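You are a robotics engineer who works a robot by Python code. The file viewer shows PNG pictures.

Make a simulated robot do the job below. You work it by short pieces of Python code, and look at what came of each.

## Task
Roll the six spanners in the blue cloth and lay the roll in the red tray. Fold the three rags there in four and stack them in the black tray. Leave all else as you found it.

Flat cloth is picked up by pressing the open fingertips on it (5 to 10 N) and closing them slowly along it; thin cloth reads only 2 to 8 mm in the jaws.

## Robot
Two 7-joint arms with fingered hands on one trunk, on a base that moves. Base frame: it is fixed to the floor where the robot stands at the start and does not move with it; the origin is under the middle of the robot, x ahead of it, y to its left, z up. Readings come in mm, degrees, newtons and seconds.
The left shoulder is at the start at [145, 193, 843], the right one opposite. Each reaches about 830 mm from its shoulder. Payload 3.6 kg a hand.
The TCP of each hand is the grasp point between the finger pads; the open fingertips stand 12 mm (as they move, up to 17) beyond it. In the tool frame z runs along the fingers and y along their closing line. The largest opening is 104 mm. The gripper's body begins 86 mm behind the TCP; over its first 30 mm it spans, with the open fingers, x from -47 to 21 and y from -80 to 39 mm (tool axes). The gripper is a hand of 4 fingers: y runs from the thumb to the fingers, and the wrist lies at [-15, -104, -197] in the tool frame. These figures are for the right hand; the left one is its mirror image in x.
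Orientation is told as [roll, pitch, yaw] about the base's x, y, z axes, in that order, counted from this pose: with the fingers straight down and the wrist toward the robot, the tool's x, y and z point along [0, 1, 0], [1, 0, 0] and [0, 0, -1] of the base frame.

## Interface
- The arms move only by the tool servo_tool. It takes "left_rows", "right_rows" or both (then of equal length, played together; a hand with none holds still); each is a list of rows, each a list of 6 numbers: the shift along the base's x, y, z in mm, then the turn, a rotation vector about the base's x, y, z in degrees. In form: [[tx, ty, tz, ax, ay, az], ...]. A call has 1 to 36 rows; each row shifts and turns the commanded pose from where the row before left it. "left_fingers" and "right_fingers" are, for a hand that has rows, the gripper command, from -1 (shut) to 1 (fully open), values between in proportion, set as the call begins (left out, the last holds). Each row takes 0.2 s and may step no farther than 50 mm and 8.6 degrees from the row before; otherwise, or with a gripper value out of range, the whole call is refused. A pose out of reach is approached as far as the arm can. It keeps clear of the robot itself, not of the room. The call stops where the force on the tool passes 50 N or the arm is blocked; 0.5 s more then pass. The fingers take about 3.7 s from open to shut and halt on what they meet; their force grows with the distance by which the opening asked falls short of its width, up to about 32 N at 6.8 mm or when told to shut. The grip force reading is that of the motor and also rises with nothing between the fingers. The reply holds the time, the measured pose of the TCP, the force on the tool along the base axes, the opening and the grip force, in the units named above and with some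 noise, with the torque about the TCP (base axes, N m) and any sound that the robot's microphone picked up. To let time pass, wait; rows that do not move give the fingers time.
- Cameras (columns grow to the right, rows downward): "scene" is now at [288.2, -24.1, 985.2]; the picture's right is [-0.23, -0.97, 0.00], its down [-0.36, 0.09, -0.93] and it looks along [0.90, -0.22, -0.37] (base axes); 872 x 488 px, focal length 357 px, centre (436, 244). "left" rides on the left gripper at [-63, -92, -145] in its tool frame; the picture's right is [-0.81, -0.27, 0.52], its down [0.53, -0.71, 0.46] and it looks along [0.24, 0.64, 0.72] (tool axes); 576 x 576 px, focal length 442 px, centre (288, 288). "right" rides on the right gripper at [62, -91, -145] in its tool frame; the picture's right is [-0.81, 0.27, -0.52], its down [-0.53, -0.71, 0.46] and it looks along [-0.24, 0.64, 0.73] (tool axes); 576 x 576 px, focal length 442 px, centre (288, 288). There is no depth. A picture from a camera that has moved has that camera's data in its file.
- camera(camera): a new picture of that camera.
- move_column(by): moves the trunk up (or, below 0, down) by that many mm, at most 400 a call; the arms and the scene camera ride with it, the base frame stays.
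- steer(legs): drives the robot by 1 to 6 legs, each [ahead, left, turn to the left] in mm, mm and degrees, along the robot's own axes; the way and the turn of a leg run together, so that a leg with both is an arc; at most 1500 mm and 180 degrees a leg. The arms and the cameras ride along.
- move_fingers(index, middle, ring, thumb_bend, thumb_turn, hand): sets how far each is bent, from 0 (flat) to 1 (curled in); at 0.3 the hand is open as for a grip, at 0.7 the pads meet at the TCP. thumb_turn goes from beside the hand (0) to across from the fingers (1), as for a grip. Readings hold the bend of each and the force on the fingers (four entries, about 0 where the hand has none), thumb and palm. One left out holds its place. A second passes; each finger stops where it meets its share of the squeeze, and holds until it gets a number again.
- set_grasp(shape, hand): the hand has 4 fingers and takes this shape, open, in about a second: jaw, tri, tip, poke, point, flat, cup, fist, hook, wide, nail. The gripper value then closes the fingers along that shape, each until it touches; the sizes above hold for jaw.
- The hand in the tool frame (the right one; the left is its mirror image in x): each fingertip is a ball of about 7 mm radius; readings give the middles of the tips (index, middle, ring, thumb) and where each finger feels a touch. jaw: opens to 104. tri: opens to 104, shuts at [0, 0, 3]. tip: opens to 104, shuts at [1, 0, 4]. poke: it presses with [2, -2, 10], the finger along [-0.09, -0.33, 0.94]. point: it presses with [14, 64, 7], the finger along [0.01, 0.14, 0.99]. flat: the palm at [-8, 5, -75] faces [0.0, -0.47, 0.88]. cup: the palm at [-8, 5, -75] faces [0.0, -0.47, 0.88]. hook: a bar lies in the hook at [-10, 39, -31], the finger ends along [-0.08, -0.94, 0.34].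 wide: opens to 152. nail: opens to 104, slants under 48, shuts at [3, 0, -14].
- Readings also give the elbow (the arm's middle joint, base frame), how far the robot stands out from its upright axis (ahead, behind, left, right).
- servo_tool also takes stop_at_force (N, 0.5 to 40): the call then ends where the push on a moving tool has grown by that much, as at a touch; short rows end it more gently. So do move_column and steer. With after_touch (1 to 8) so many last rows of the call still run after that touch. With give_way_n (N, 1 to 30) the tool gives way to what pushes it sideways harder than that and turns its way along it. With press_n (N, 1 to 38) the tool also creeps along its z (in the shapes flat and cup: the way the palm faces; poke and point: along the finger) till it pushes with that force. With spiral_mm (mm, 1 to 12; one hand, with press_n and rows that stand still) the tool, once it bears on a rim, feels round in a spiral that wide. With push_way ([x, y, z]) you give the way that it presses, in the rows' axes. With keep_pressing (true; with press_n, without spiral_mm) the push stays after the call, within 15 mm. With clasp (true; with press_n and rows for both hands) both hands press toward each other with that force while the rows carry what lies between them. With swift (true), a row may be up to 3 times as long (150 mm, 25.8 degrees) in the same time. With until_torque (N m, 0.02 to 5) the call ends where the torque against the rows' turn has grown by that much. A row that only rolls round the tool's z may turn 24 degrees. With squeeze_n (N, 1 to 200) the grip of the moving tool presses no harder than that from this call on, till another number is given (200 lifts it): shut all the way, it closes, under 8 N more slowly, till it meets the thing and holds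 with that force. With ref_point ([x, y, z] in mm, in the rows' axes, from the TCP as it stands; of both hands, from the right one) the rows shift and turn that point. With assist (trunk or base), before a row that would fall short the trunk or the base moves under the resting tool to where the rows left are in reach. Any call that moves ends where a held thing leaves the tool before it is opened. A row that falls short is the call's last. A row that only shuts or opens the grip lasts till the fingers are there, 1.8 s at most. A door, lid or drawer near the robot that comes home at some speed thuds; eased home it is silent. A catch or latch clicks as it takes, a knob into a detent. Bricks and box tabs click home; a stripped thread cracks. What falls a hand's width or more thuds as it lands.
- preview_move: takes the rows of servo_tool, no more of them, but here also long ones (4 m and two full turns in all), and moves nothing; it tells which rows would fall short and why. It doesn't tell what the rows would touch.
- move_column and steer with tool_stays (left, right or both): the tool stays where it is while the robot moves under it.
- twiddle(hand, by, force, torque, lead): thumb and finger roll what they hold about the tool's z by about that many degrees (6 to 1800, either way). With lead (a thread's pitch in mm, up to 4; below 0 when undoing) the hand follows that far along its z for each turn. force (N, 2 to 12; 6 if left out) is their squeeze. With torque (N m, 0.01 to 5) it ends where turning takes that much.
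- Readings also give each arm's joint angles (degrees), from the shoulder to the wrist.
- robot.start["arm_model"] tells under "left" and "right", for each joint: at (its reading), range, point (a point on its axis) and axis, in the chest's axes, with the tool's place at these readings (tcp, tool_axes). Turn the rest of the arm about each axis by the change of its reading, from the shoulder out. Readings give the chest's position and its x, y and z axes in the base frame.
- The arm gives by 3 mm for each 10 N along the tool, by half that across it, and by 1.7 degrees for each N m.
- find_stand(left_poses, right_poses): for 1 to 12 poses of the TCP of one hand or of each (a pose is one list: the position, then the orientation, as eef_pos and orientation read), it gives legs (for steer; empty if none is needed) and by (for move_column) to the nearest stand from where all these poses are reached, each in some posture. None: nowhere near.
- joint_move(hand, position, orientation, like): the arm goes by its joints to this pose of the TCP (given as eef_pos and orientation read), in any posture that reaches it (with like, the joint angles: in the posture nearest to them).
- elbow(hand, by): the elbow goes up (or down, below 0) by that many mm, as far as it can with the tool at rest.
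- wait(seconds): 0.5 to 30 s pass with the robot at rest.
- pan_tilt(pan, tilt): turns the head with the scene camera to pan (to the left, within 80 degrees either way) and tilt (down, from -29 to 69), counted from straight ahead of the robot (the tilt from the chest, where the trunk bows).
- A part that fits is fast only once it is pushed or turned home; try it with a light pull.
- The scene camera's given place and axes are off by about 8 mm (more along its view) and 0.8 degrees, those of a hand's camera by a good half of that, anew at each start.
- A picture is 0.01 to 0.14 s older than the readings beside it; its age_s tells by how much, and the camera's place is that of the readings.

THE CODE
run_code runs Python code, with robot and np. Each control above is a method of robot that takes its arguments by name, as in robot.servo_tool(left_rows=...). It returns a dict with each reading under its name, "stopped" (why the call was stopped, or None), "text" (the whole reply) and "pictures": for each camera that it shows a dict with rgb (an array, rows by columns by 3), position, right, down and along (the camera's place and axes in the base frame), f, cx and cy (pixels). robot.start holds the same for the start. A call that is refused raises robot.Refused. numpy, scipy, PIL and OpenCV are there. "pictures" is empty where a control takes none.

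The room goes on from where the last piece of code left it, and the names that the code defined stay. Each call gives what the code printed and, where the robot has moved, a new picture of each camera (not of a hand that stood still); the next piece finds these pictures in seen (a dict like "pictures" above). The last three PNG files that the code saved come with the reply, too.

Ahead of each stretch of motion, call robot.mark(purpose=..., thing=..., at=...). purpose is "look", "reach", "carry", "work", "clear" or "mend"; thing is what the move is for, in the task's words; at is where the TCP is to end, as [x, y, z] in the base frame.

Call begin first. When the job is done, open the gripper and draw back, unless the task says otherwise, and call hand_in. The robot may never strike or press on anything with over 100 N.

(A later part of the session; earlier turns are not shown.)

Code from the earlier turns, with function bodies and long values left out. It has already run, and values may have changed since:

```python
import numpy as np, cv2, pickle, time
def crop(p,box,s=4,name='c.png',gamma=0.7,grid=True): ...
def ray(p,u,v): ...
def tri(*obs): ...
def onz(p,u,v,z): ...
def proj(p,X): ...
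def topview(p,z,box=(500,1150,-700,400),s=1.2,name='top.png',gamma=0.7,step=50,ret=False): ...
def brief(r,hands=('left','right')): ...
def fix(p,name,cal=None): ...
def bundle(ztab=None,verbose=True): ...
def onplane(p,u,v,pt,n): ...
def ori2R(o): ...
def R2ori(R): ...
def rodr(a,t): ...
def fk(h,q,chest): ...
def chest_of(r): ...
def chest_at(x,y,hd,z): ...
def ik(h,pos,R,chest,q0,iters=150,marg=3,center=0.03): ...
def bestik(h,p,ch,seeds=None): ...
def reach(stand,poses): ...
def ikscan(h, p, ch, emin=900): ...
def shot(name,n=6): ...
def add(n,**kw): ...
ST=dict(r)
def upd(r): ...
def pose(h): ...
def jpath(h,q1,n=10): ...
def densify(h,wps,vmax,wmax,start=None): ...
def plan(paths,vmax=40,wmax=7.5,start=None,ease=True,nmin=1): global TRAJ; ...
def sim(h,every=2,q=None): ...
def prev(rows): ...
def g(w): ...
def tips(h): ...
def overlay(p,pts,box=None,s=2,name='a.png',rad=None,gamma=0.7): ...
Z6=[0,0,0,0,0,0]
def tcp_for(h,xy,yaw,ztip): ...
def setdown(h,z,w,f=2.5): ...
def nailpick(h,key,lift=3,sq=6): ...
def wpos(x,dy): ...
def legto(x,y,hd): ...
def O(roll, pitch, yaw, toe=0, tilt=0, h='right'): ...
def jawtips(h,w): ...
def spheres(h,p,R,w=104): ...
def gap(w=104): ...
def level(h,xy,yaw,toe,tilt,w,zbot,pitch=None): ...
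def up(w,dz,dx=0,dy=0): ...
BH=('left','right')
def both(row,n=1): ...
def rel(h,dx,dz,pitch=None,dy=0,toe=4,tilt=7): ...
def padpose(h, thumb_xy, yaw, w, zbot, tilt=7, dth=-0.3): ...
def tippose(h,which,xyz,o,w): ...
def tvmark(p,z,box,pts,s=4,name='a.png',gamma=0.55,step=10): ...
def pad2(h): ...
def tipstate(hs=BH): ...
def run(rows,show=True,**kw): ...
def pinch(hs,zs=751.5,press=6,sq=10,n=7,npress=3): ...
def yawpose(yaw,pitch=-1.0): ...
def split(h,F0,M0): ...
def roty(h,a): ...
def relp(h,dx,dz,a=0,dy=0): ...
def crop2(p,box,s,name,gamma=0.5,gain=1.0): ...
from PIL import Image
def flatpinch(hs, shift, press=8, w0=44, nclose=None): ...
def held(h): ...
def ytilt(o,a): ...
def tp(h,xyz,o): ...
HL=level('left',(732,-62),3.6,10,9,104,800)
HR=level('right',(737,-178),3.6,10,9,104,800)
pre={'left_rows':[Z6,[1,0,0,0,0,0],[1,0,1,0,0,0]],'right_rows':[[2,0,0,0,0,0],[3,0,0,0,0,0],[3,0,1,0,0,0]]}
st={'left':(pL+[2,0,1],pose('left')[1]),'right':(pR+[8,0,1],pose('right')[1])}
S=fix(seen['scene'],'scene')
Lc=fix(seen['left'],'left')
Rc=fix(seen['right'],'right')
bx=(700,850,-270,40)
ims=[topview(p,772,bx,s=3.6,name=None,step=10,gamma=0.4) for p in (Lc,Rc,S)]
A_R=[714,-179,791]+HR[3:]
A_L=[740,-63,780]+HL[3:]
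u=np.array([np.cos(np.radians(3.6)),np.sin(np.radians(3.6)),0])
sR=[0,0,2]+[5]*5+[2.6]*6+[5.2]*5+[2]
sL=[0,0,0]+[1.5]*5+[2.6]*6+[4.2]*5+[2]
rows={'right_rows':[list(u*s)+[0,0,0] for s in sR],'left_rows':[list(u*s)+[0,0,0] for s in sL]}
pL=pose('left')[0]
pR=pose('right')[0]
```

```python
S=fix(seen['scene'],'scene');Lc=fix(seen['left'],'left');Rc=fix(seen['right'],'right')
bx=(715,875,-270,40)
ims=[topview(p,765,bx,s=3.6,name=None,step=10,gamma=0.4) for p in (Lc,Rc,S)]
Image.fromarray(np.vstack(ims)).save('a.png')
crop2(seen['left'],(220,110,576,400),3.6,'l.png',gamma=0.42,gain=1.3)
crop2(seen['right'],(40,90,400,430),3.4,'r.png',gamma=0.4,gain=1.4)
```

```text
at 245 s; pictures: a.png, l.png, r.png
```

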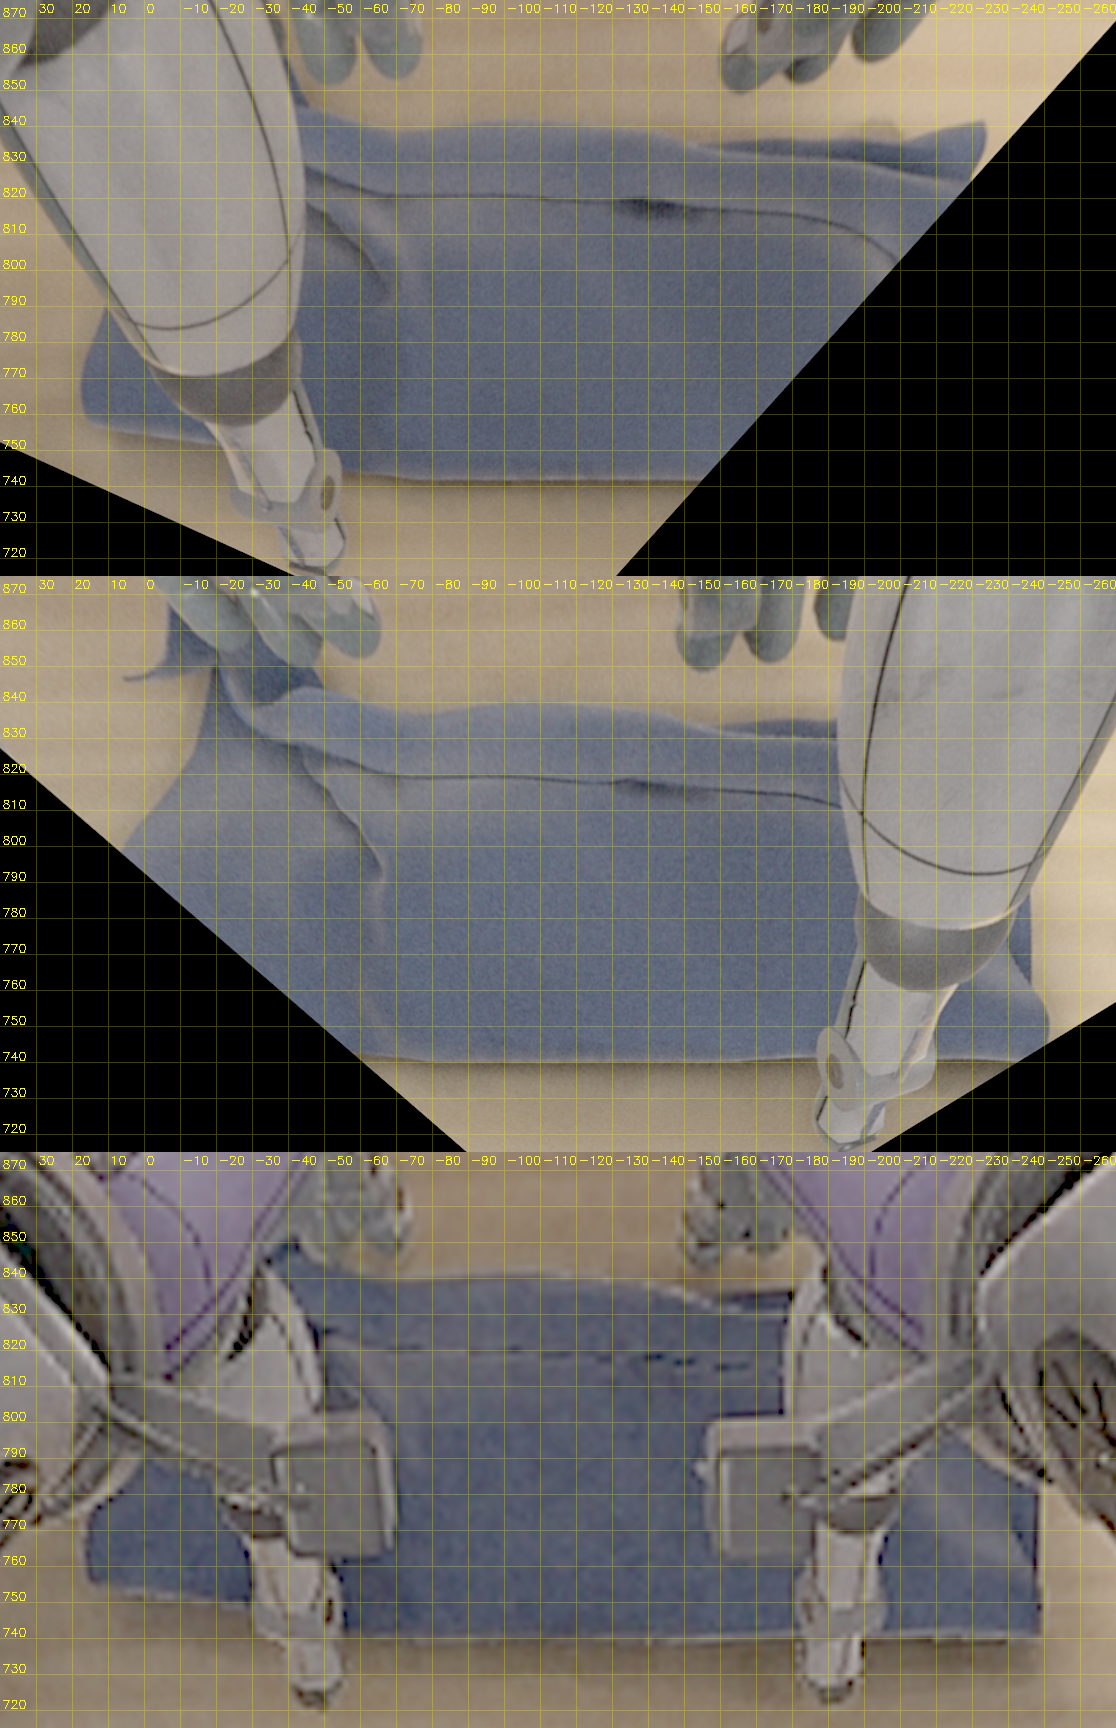

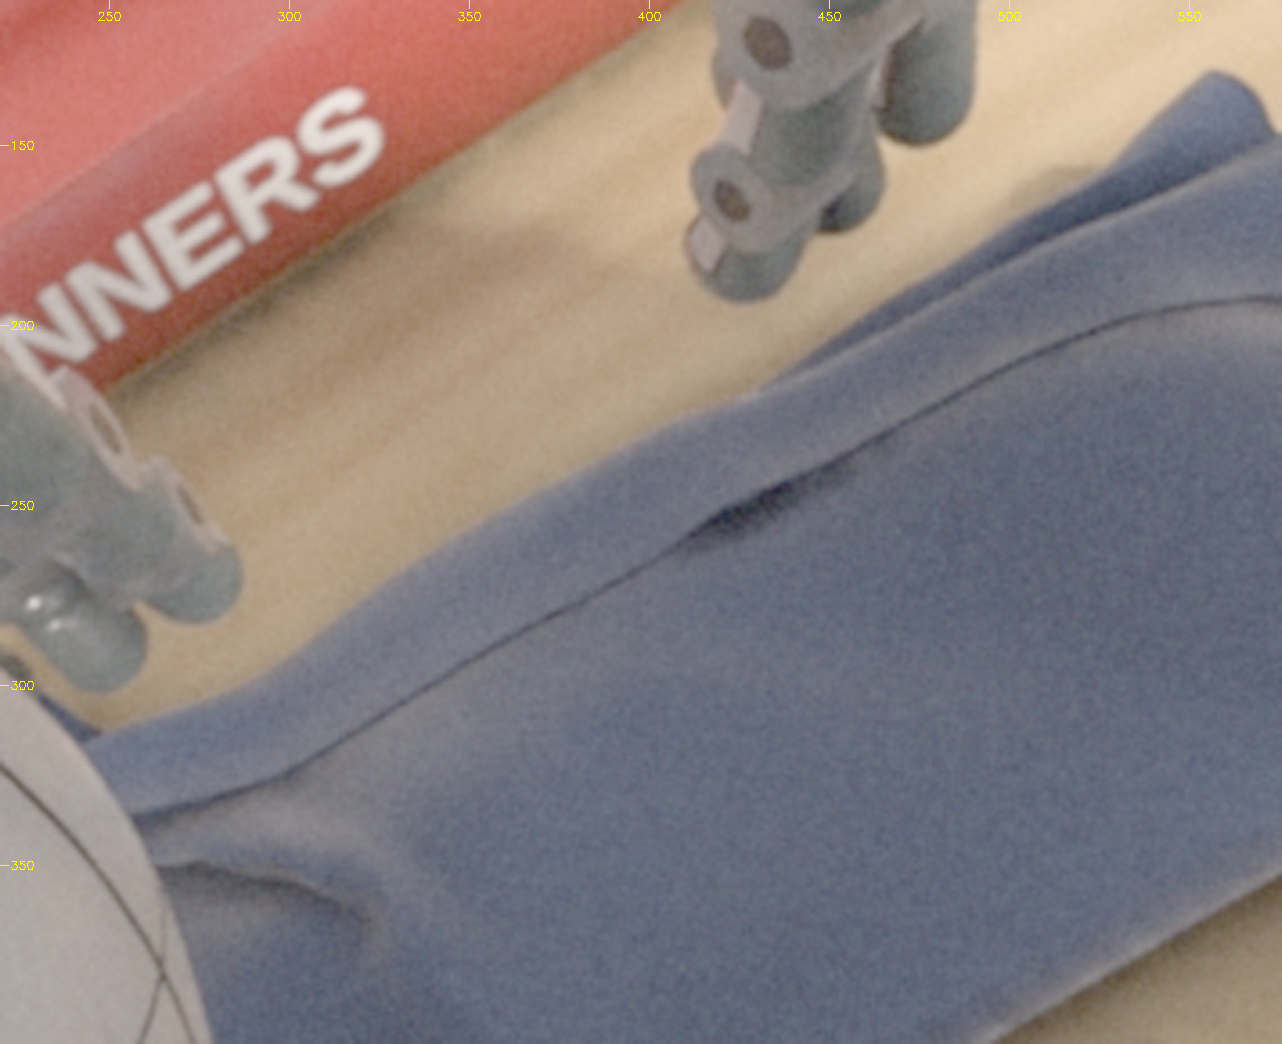

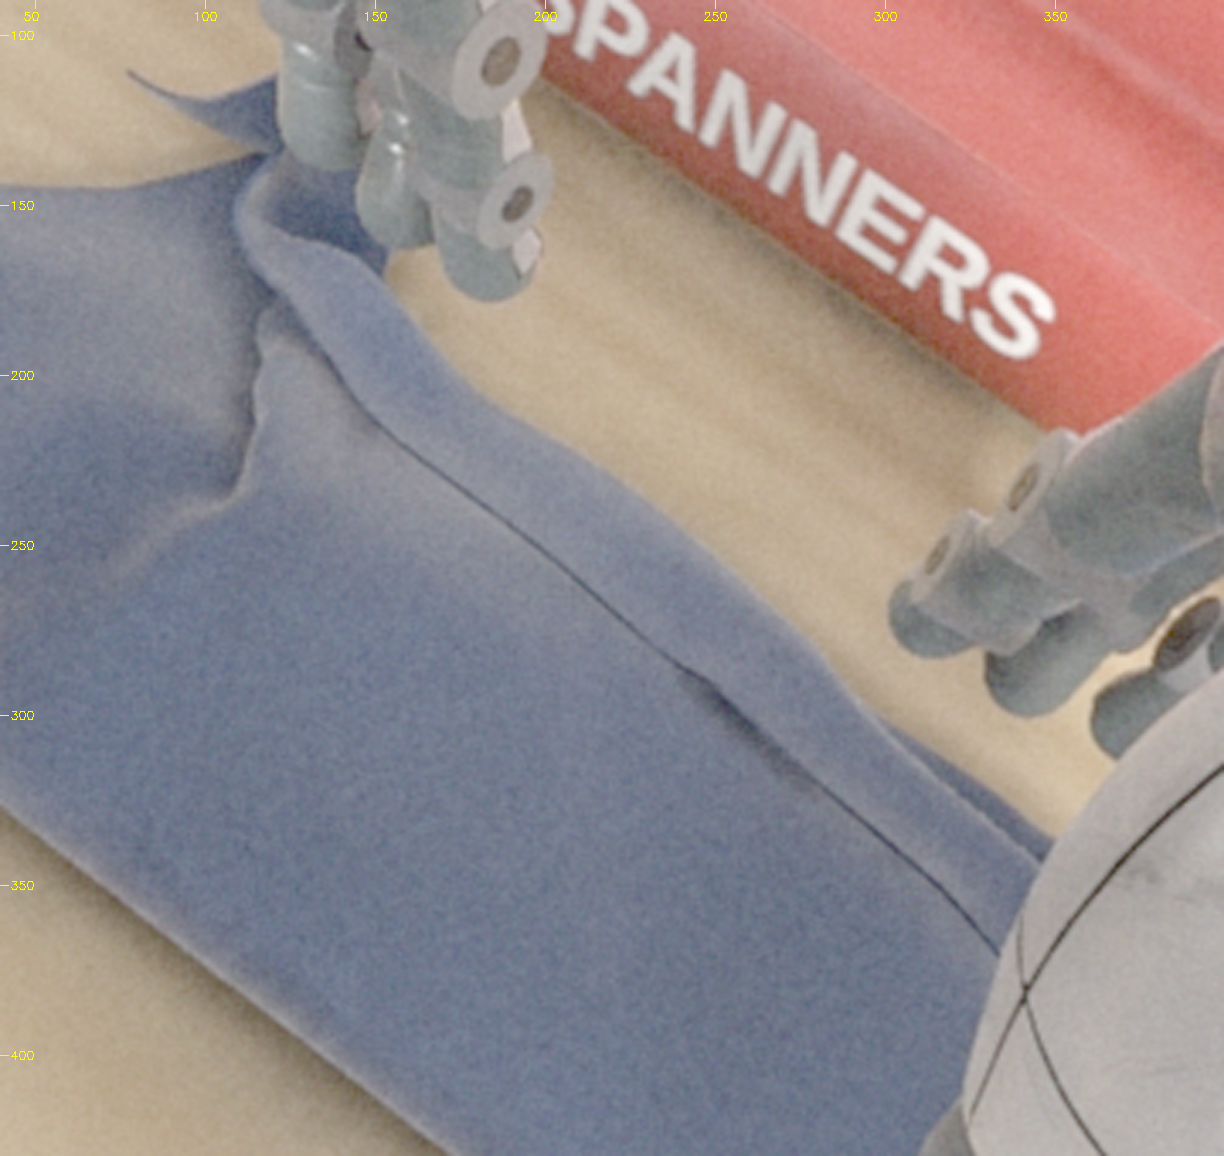

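```python
B_R=level('right',(762,-189),3.6,1,9,104,756.5);B_L=level('left',(769,-70),3.6,10,9,104,755)
B_R[3:]=ytilt(B_R[3:],0.8);B_L[3:]=ytilt(B_L[3:],0.8)
for h,w in (('left',B_L),('right',B_R)): print((np.array(w[:3])+jawtips(h,104)@ori2R(w[3:]).T).round(0))
rows=plan({'left':[up(B_L,14),B_L],'right':[up(B_R,14),B_R]},vmax=14,wmax=5)
g0=gap(104)
if g0>8:
    robot.mark(purpose='work',thing='the turned-back edge of the blue cloth (smooth it forward)',at=[818,-186,764])
    run(rows,show=False)
    sR=[0,0,0]+[3]+[5.6]*9+[3]
    sL=[0,0,0]+[2]+[4.8]*9+[2]
    r=run({'right_rows':[list(u*s)+[0,0,0] for s in sR],'left_rows':[list(u*s)+[0,0,0] for s in sL]},press_n=5,push_way=[0,0,-1]);tipstate()
    for h in BH: print(tips(h).round(0))
    pL=pose('left')[0];pR=pose('right')[0]
    GL=level('left',(790,-64),3.6,10,9,104,783);GR=level('right',(793,-178),3.6,10,9,104,783)
    run(plan({'left':[[pL[0]-3,pL[1],pL[2]+24]+B_L[3:],GL],'right':[[pR[0]-3,pR[1],pR[2]+24]+B_R[3:],GR]},vmax=16,wmax=5))
```

```text
[[827. -83. 764.]
 [829. -66. 761.]
 [831. -49. 763.]
 [710. -64. 765.]]
[[ 821. -178.  765.]
 [ 822. -194.  763.]
 [ 824. -212.  764.]
 [ 703. -193.  767.]]
min gap between hands 18 mm at row 3, end 18
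stopped: None clock 249.7
  right pos [818.4, -184.2, 763.6] ori [9.2, 0.2, 4.4] F [-1.0, 0.3, 3.5] w 95.8 gf 0.0 ff [0.0, 0.1, 0.0, 0.1, 0.0, 0.0] q [32.0, 15.6, -27.7, 104.6, 5.9, -68.0, 34.5]
  left pos [816.7, -67.5, 764.9] ori [-9.3, 0.1, -6.8] F [-2.0, -0.1, 4.5] w 101.6 gf 0.0 ff [0.1, 0.1, 0.0, 0.0, 0.0, 0.1] q [46.9, 26.5, -49.2, 100.7, 16.5, -61.8, 45.0]
   left w 101.6 gf 0.0 d 118.2 [-6.2 58.5  3.3] [  0.4 -59.5   2. ] z [762.5 763. ] F [-2.0, -0.1, 4.5]
   right w 95.8 gf 0.0 d 119.2 [ 5.7 59.4  3.6] [ -0.9 -59.6   1.3] z [760.8 762.4] F [-1.0, 0.3, 3.5]
[[874. -81. 763.]
 [877. -65. 758.]
 [879. -47. 760.]
 [758. -60. 763.]]
[[ 877. -173.  761.]
 [ 878. -190.  759.]
 [ 879. -206.  759.]
 [ 759. -189.  762.]]
stopped: None clock 251.0
  left pos [789.2, -63.4, 792.8] ori [-8.9, 0.1, -6.0] F [-0.3, 0.2, 0.1] w 101.6 gf 0.1 ff [0.0, 0.0, 0.0, 0.0, 0.1, 0.1] q [44.3, 29.4, -47.9, 111.1, 15.2, -68.6, 47.7]
  right pos [793.2, -178.6, 794.0] ori [8.9, -0.1, 13.8] F [-0.1, -0.3, -0.2] w 96.2 gf 0.0 ff [0.0, 0.1, 0.1, 0.1, 0.0, 0.0] q [31.5, 19.8, -28.7, 113.0, 13.3, -71.7, 28.2]
at 251 s; pictures: scene, right, left
```

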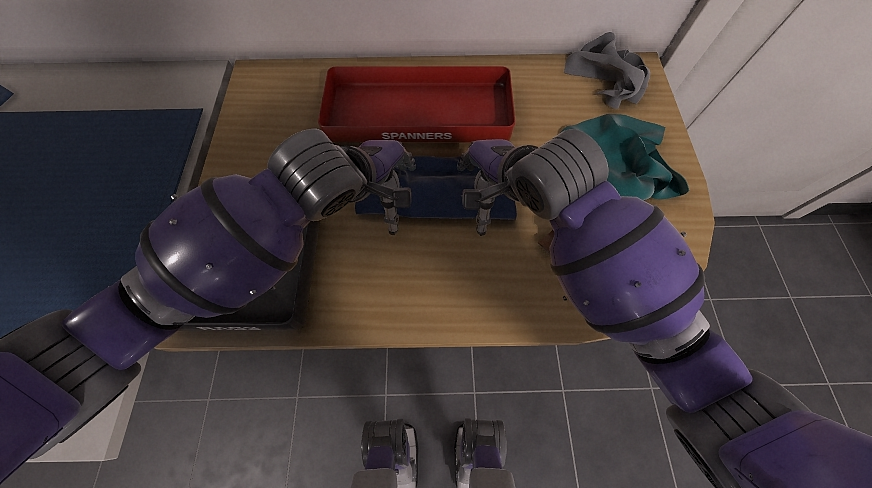

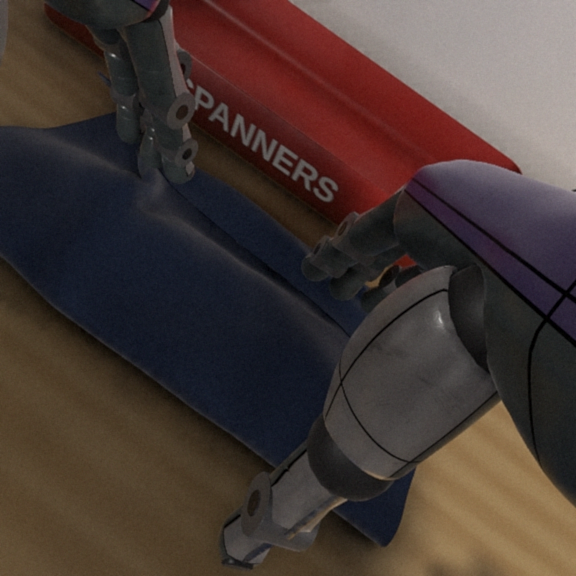

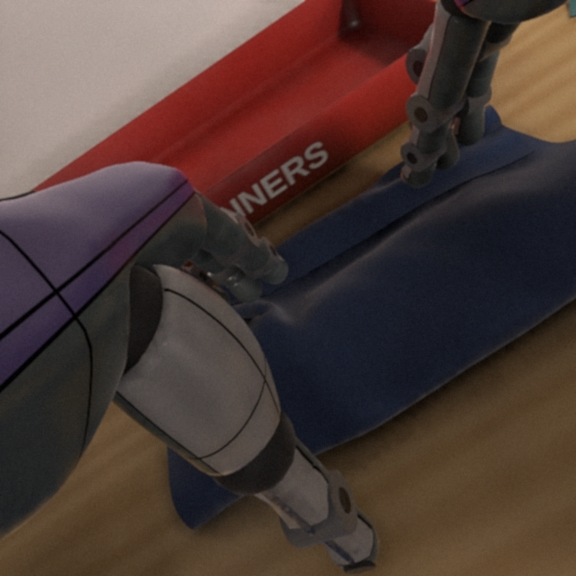

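```python
S=fix(seen['scene'],'scene');Lc=fix(seen['left'],'left');Rc=fix(seen['right'],'right')
bx=(750,920,-270,40)
ims=[topview(p,757,bx,s=3.4,name=None,step=10,gamma=0.4) for p in (Lc,Rc,S)]
Image.fromarray(np.vstack(ims)).save('a.png')
crop2(seen['left'],(220,90,576,400),3.6,'l.png',gamma=0.42,gain=1.3)
crop2(seen['right'],(0,70,400,430),3.2,'r.png',gamma=0.4,gain=1.4)
```

```text
at 251 s; pictures: a.png, l.png, r.png
```

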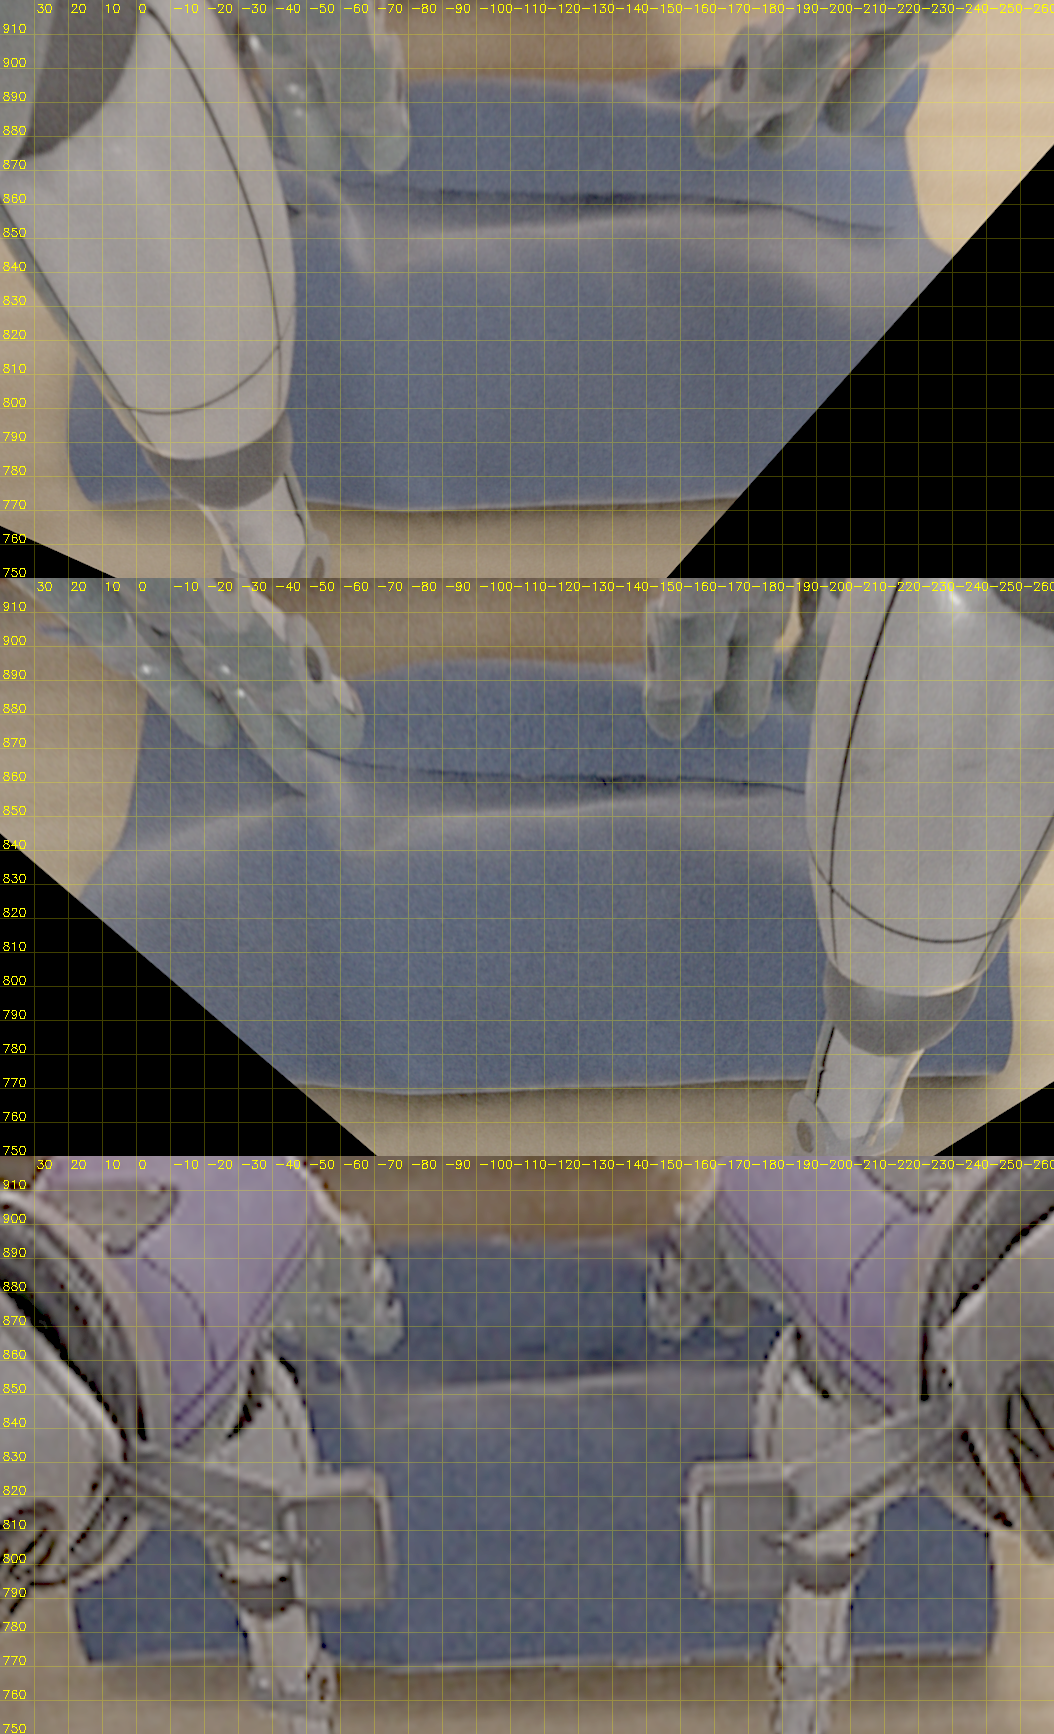

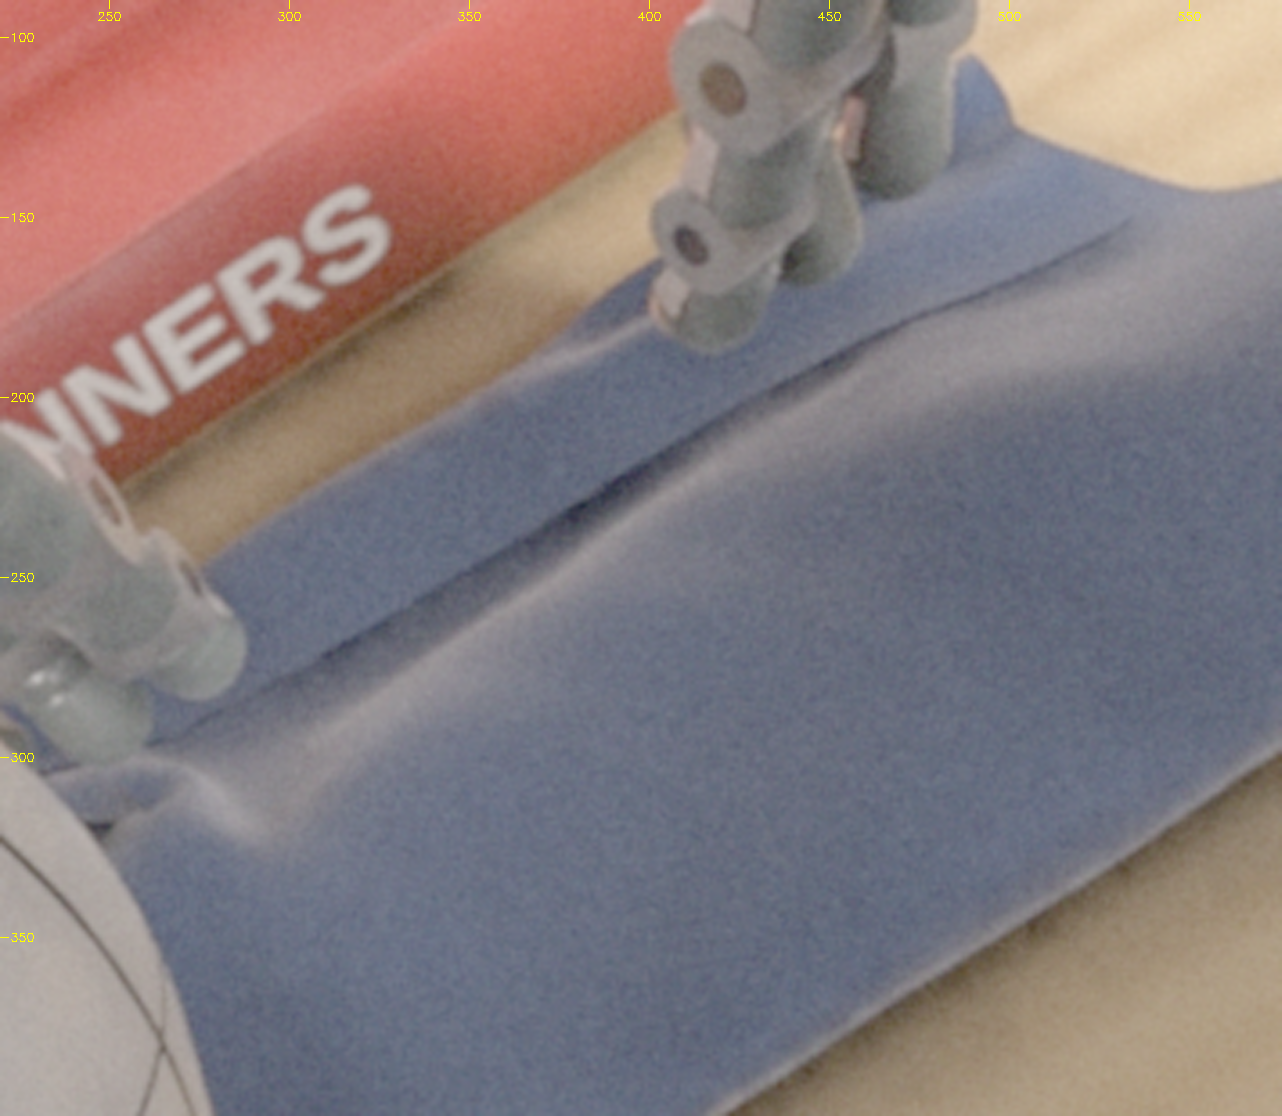

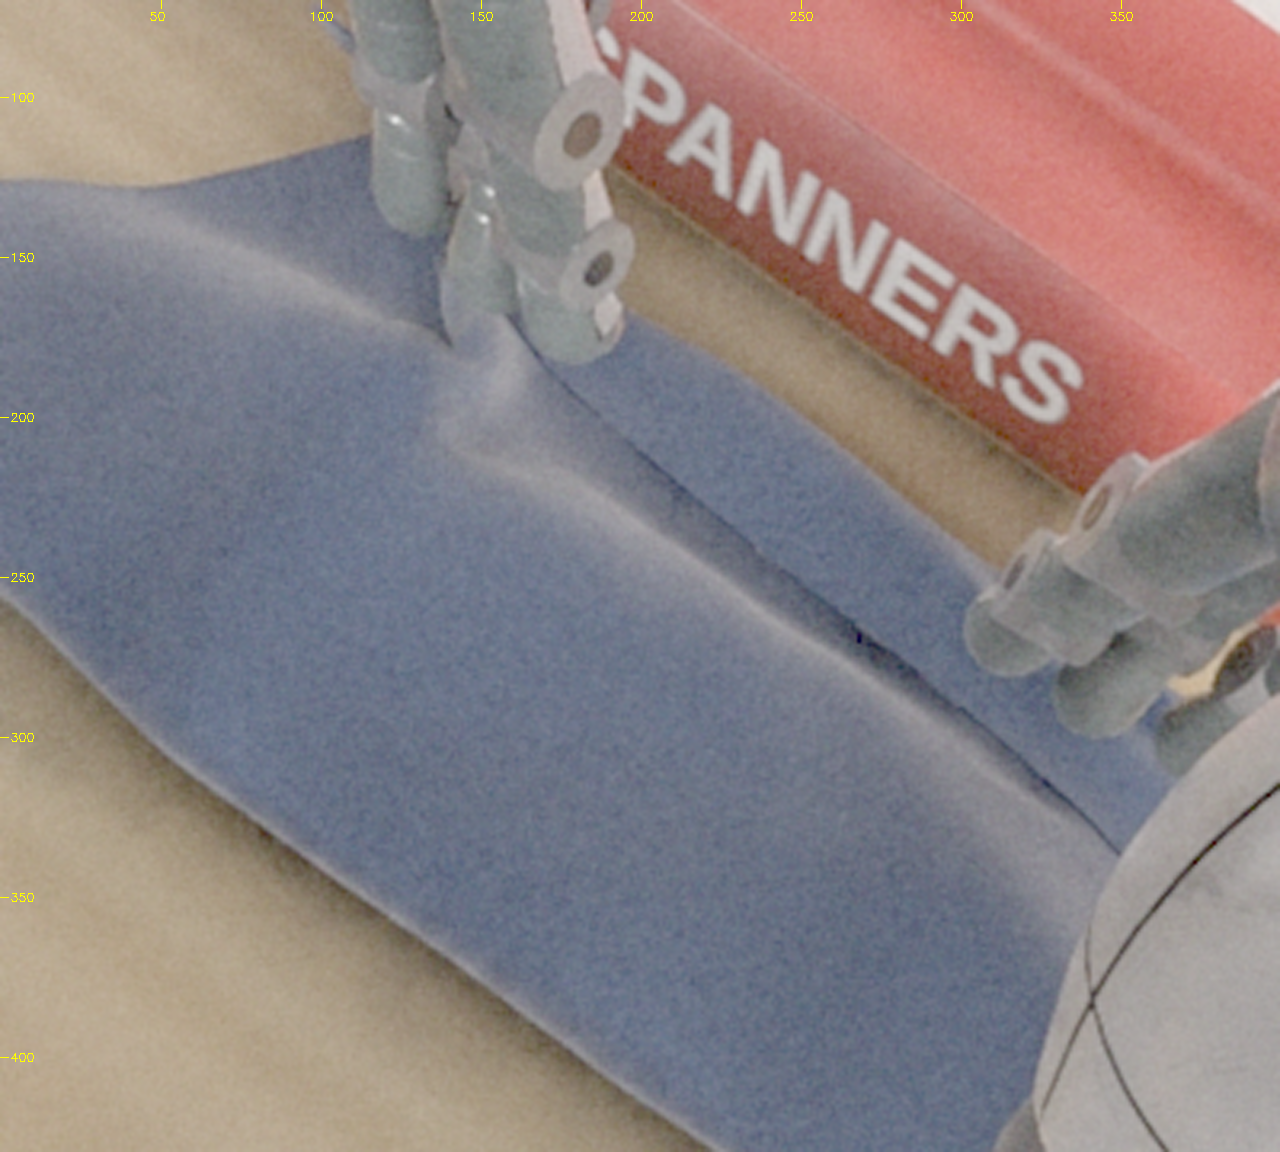

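```python
GL=level('left',(806,-62),3.6,6,9,84,753);GR=level('right',(807,-182),3.6,6,9,84,753)
for h,w in (('left',GL),('right',GR)): print((np.array(w[:3])+jawtips(h,84)@ori2R(w[3:]).T).round(0))
rows=plan({'left':[up(GL,20,-3),GL],'right':[up(GR,20,-3),GR]},vmax=10,wmax=5)
g0=gap(104)
if g0>8:
    robot.mark(purpose='reach',thing='the roll of spanners',at=[float(v) for v in GR[:3]])
    run(rows,left_fingers=g(86),right_fingers=g(84),show=False);tipstate()
    run({'left_rows':[Z6]*11,'right_rows':[Z6]*11},left_fingers=-1,right_fingers=-1,squeeze_n=18,press_n=2.5,push_way=[0,0,-1]);tipstate()
    for h in BH: print(tips(h).round(0))
```

```text
[[855. -70. 763.]
 [856. -54. 760.]
 [857. -36. 762.]
 [757. -61. 763.]]
[[ 855. -167.  763.]
 [ 857. -184.  760.]
 [ 861. -201.  762.]
 [ 758. -190.  763.]]
min gap between hands 20 mm at row 4, end 20
   left w 89.5 gf 0.6 d 86.0 [-5.2 43.8  4.8] [  0.1 -42.    5.1] z [762.2 761.4] F [-0.3, 0.3, 0.1]
   right w 84.4 gf 0.1 d 98.9 [ 6.2 48.4  3.8] [ -0.5 -50.3   3.3] z [763.4 762.9] F [-0.2, -0.4, -0.4]
stopped: None clock 258.4
  left pos [806.0, -62.3, 764.4] ori [-8.8, 0.0, -2.4] F [0.1, 0.5, 2.8] w 0.0 gf 17.8 ff [0.9, 4.1, 0.0, 0.1, 7.9, 0.0] q [43.8, 26.2, -47.7, 103.8, 11.6, -65.0, 49.2]
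  right pos [806.8, -182.4, 767.9] ori [9.0, 0.1, 9.1] F [-0.5, -1.3, 2.6] w 6.1 gf 17.8 ff [1.7, 1.5, 0.7, 0.1, 15.6, 0.1] q [31.2, 17.5, -28.1, 107.1, 9.4, -67.8, 30.7]
   left w 0.0 gf 17.8 d 21.5 [-5.1  4.1  5.2] [ -1.4 -16.9   2.7] z [760.  761.9] F [0.1, 0.5, 2.8]
   right w 6.1 gf 17.8 d 24.7 [ 7.2 10.   4.7] [  2.1 -14.    2. ] z [764.4 766.3] F [-0.5, -1.3, 2.6]
[[810. -68. 760.]
 [806. -51. 760.]
 [807. -36. 758.]
 [789. -63. 762.]]
[[ 815. -173.  764.]
 [ 813. -192.  764.]
 [ 816. -208.  763.]
 [ 793. -182.  766.]]
at 258 s; pictures: scene, right, left
```

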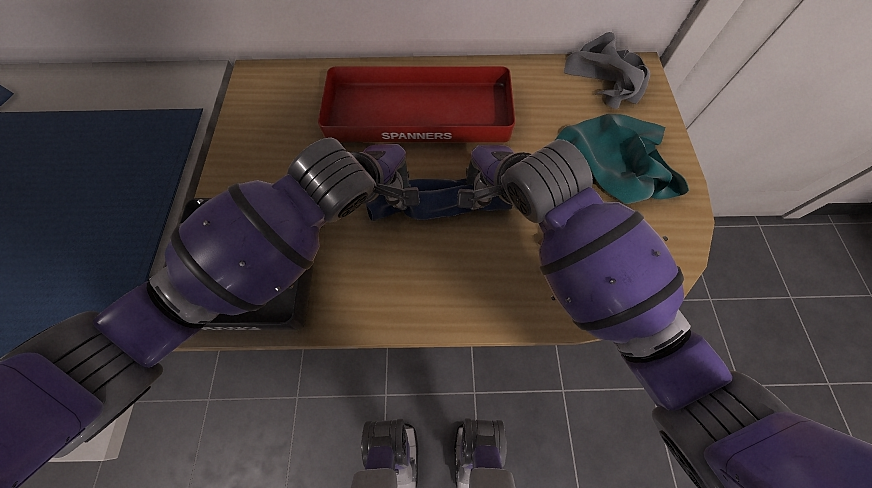

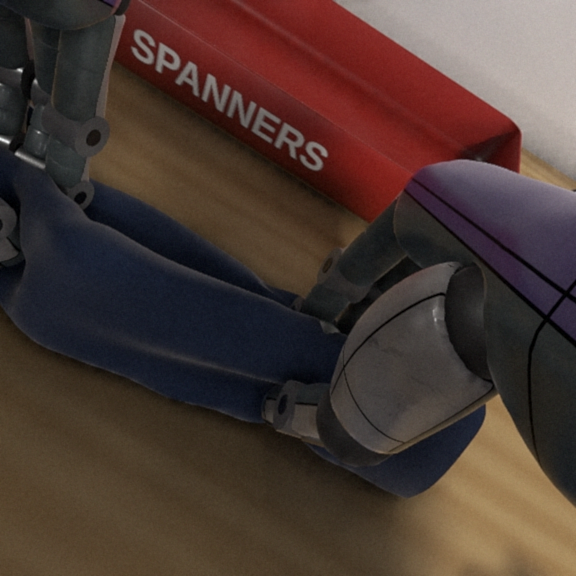

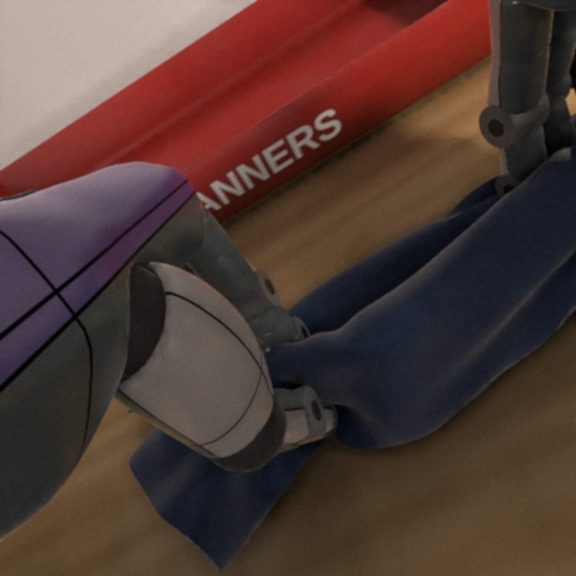

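```python
S=fix(seen['scene'],'scene');Lc=fix(seen['left'],'left');Rc=fix(seen['right'],'right')
crop2(seen['left'],(110,100,576,576),2.6,'l.png',gamma=0.42,gain=1.3)
crop2(seen['right'],(0,80,500,510),2.8,'r.png',gamma=0.4,gain=1.4)
crop2(seen['scene'],(350,140,530,240),8,'s.png',gamma=0.45,gain=1.3)
print(ST.get('left_touch'),ST.get('right_touch'),ST['left_moment'],ST['right_moment']);print(r['text'] if 0 else ST['text'])
```

```text
[[-5.9, -1.9, 4.4], [12.2, -4.4, 4.6], None, [-0.4, -10.9, 2.9]] [[7.2, 8.3, -2.9], [-8.8, 1.2, 2.3], [-26.2, -0.9, 1.1], [-0.1, -8.6, 3.1]] [0.0, -0.04, 0.0] [0.04, 0.09, 0.01]
clock: 258.4
left_eef_pos: [806.0, -62.3, 764.4]
left_orientation: [-8.8, 0.0, -2.4]
left_wrist_force: [0.1, 0.5, 2.8]
left_mean force: [0.02, 0.77, 2.17]
left_moment: [0.0, -0.04, 0.0]
left_width: 0.0
left_grasp_force: 17.8
left_shape: jaw
left_bend: [0.68, 0.72, 0.72, 0.63, 1.0]
left_finger forces: [0.9, 4.1, 0.0, 0.1, 7.9, 0.0]
left_fingertips: [[-5.1, 4.1, 5.2], [11.6, -0.2, 2.7], [27.4, -0.2, 1.9], [-1.4, -16.9, 2.7]]
left_touch: [[-5.9, -1.9, 4.4], [12.2, -4.4, 4.6], -, [-0.4, -10.9, 2.9]]
left_joint angles: [43.8, 26.2, -47.7, 103.8, 11.6, -65.0, 49.2]
left_elbow: [490.0, 182.0, 946.0]
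right_eef_pos: [806.8, -182.4, 767.9]
right_orientation: [9.0, 0.1, 9.1]
right_wrist_force: [-0.5, -1.3, 2.6]
right_mean force: [-0.71, -1.08, 2.1]
right_moment: [0.04, 0.09, 0.01]
right_width: 6.1
right_grasp_force: 17.8
right_shape: jaw
right_bend: [0.67, 0.71, 0.7, 0.64, 1.0]
right_finger forces: [1.7, 1.5, 0.7, 0.1, 15.6, 0.1]
right_fingertips: [[7.2, 10.0, 4.7], [-10.8, 4.7, 2.0], [-26.6, 4.7, 0.4], [2.1, -14.0, 2.0]]
right_touch: [[7.2, 8.3, -2.9], [-8.8, 1.2, 2.3], [-26.2, -0.9, 1.1], [-0.1, -8.6, 3.1]]
right_joint angles: [31.2, 17.5, -28.1, 107.1, 9.4, -67.8, 30.7]
right_elbow: [475.0, -404.0, 916.0]
left joints allow a turn about the tool's z of: [200.0, -80.0]
right joints allow a turn about the tool's z of: [70.0, -210.0]
trunk travel left (down, up): [-442.0, 94.0]
robot x, y, heading: [337.4, -138.8, 3.8]
stands out: [520.0, 260.0, 380.0, 340.0]
chest position: [376.0, -137.3, 1220.4]
chest axes: [[0.9108, 0.06, -0.4085], [-0.0657, 0.9978, 0.0001], [0.4076, 0.0268, 0.9128]]
head pan, tilt: [0.0, 66.0]
at 258 s; pictures: l.png, r.png, s.png
```

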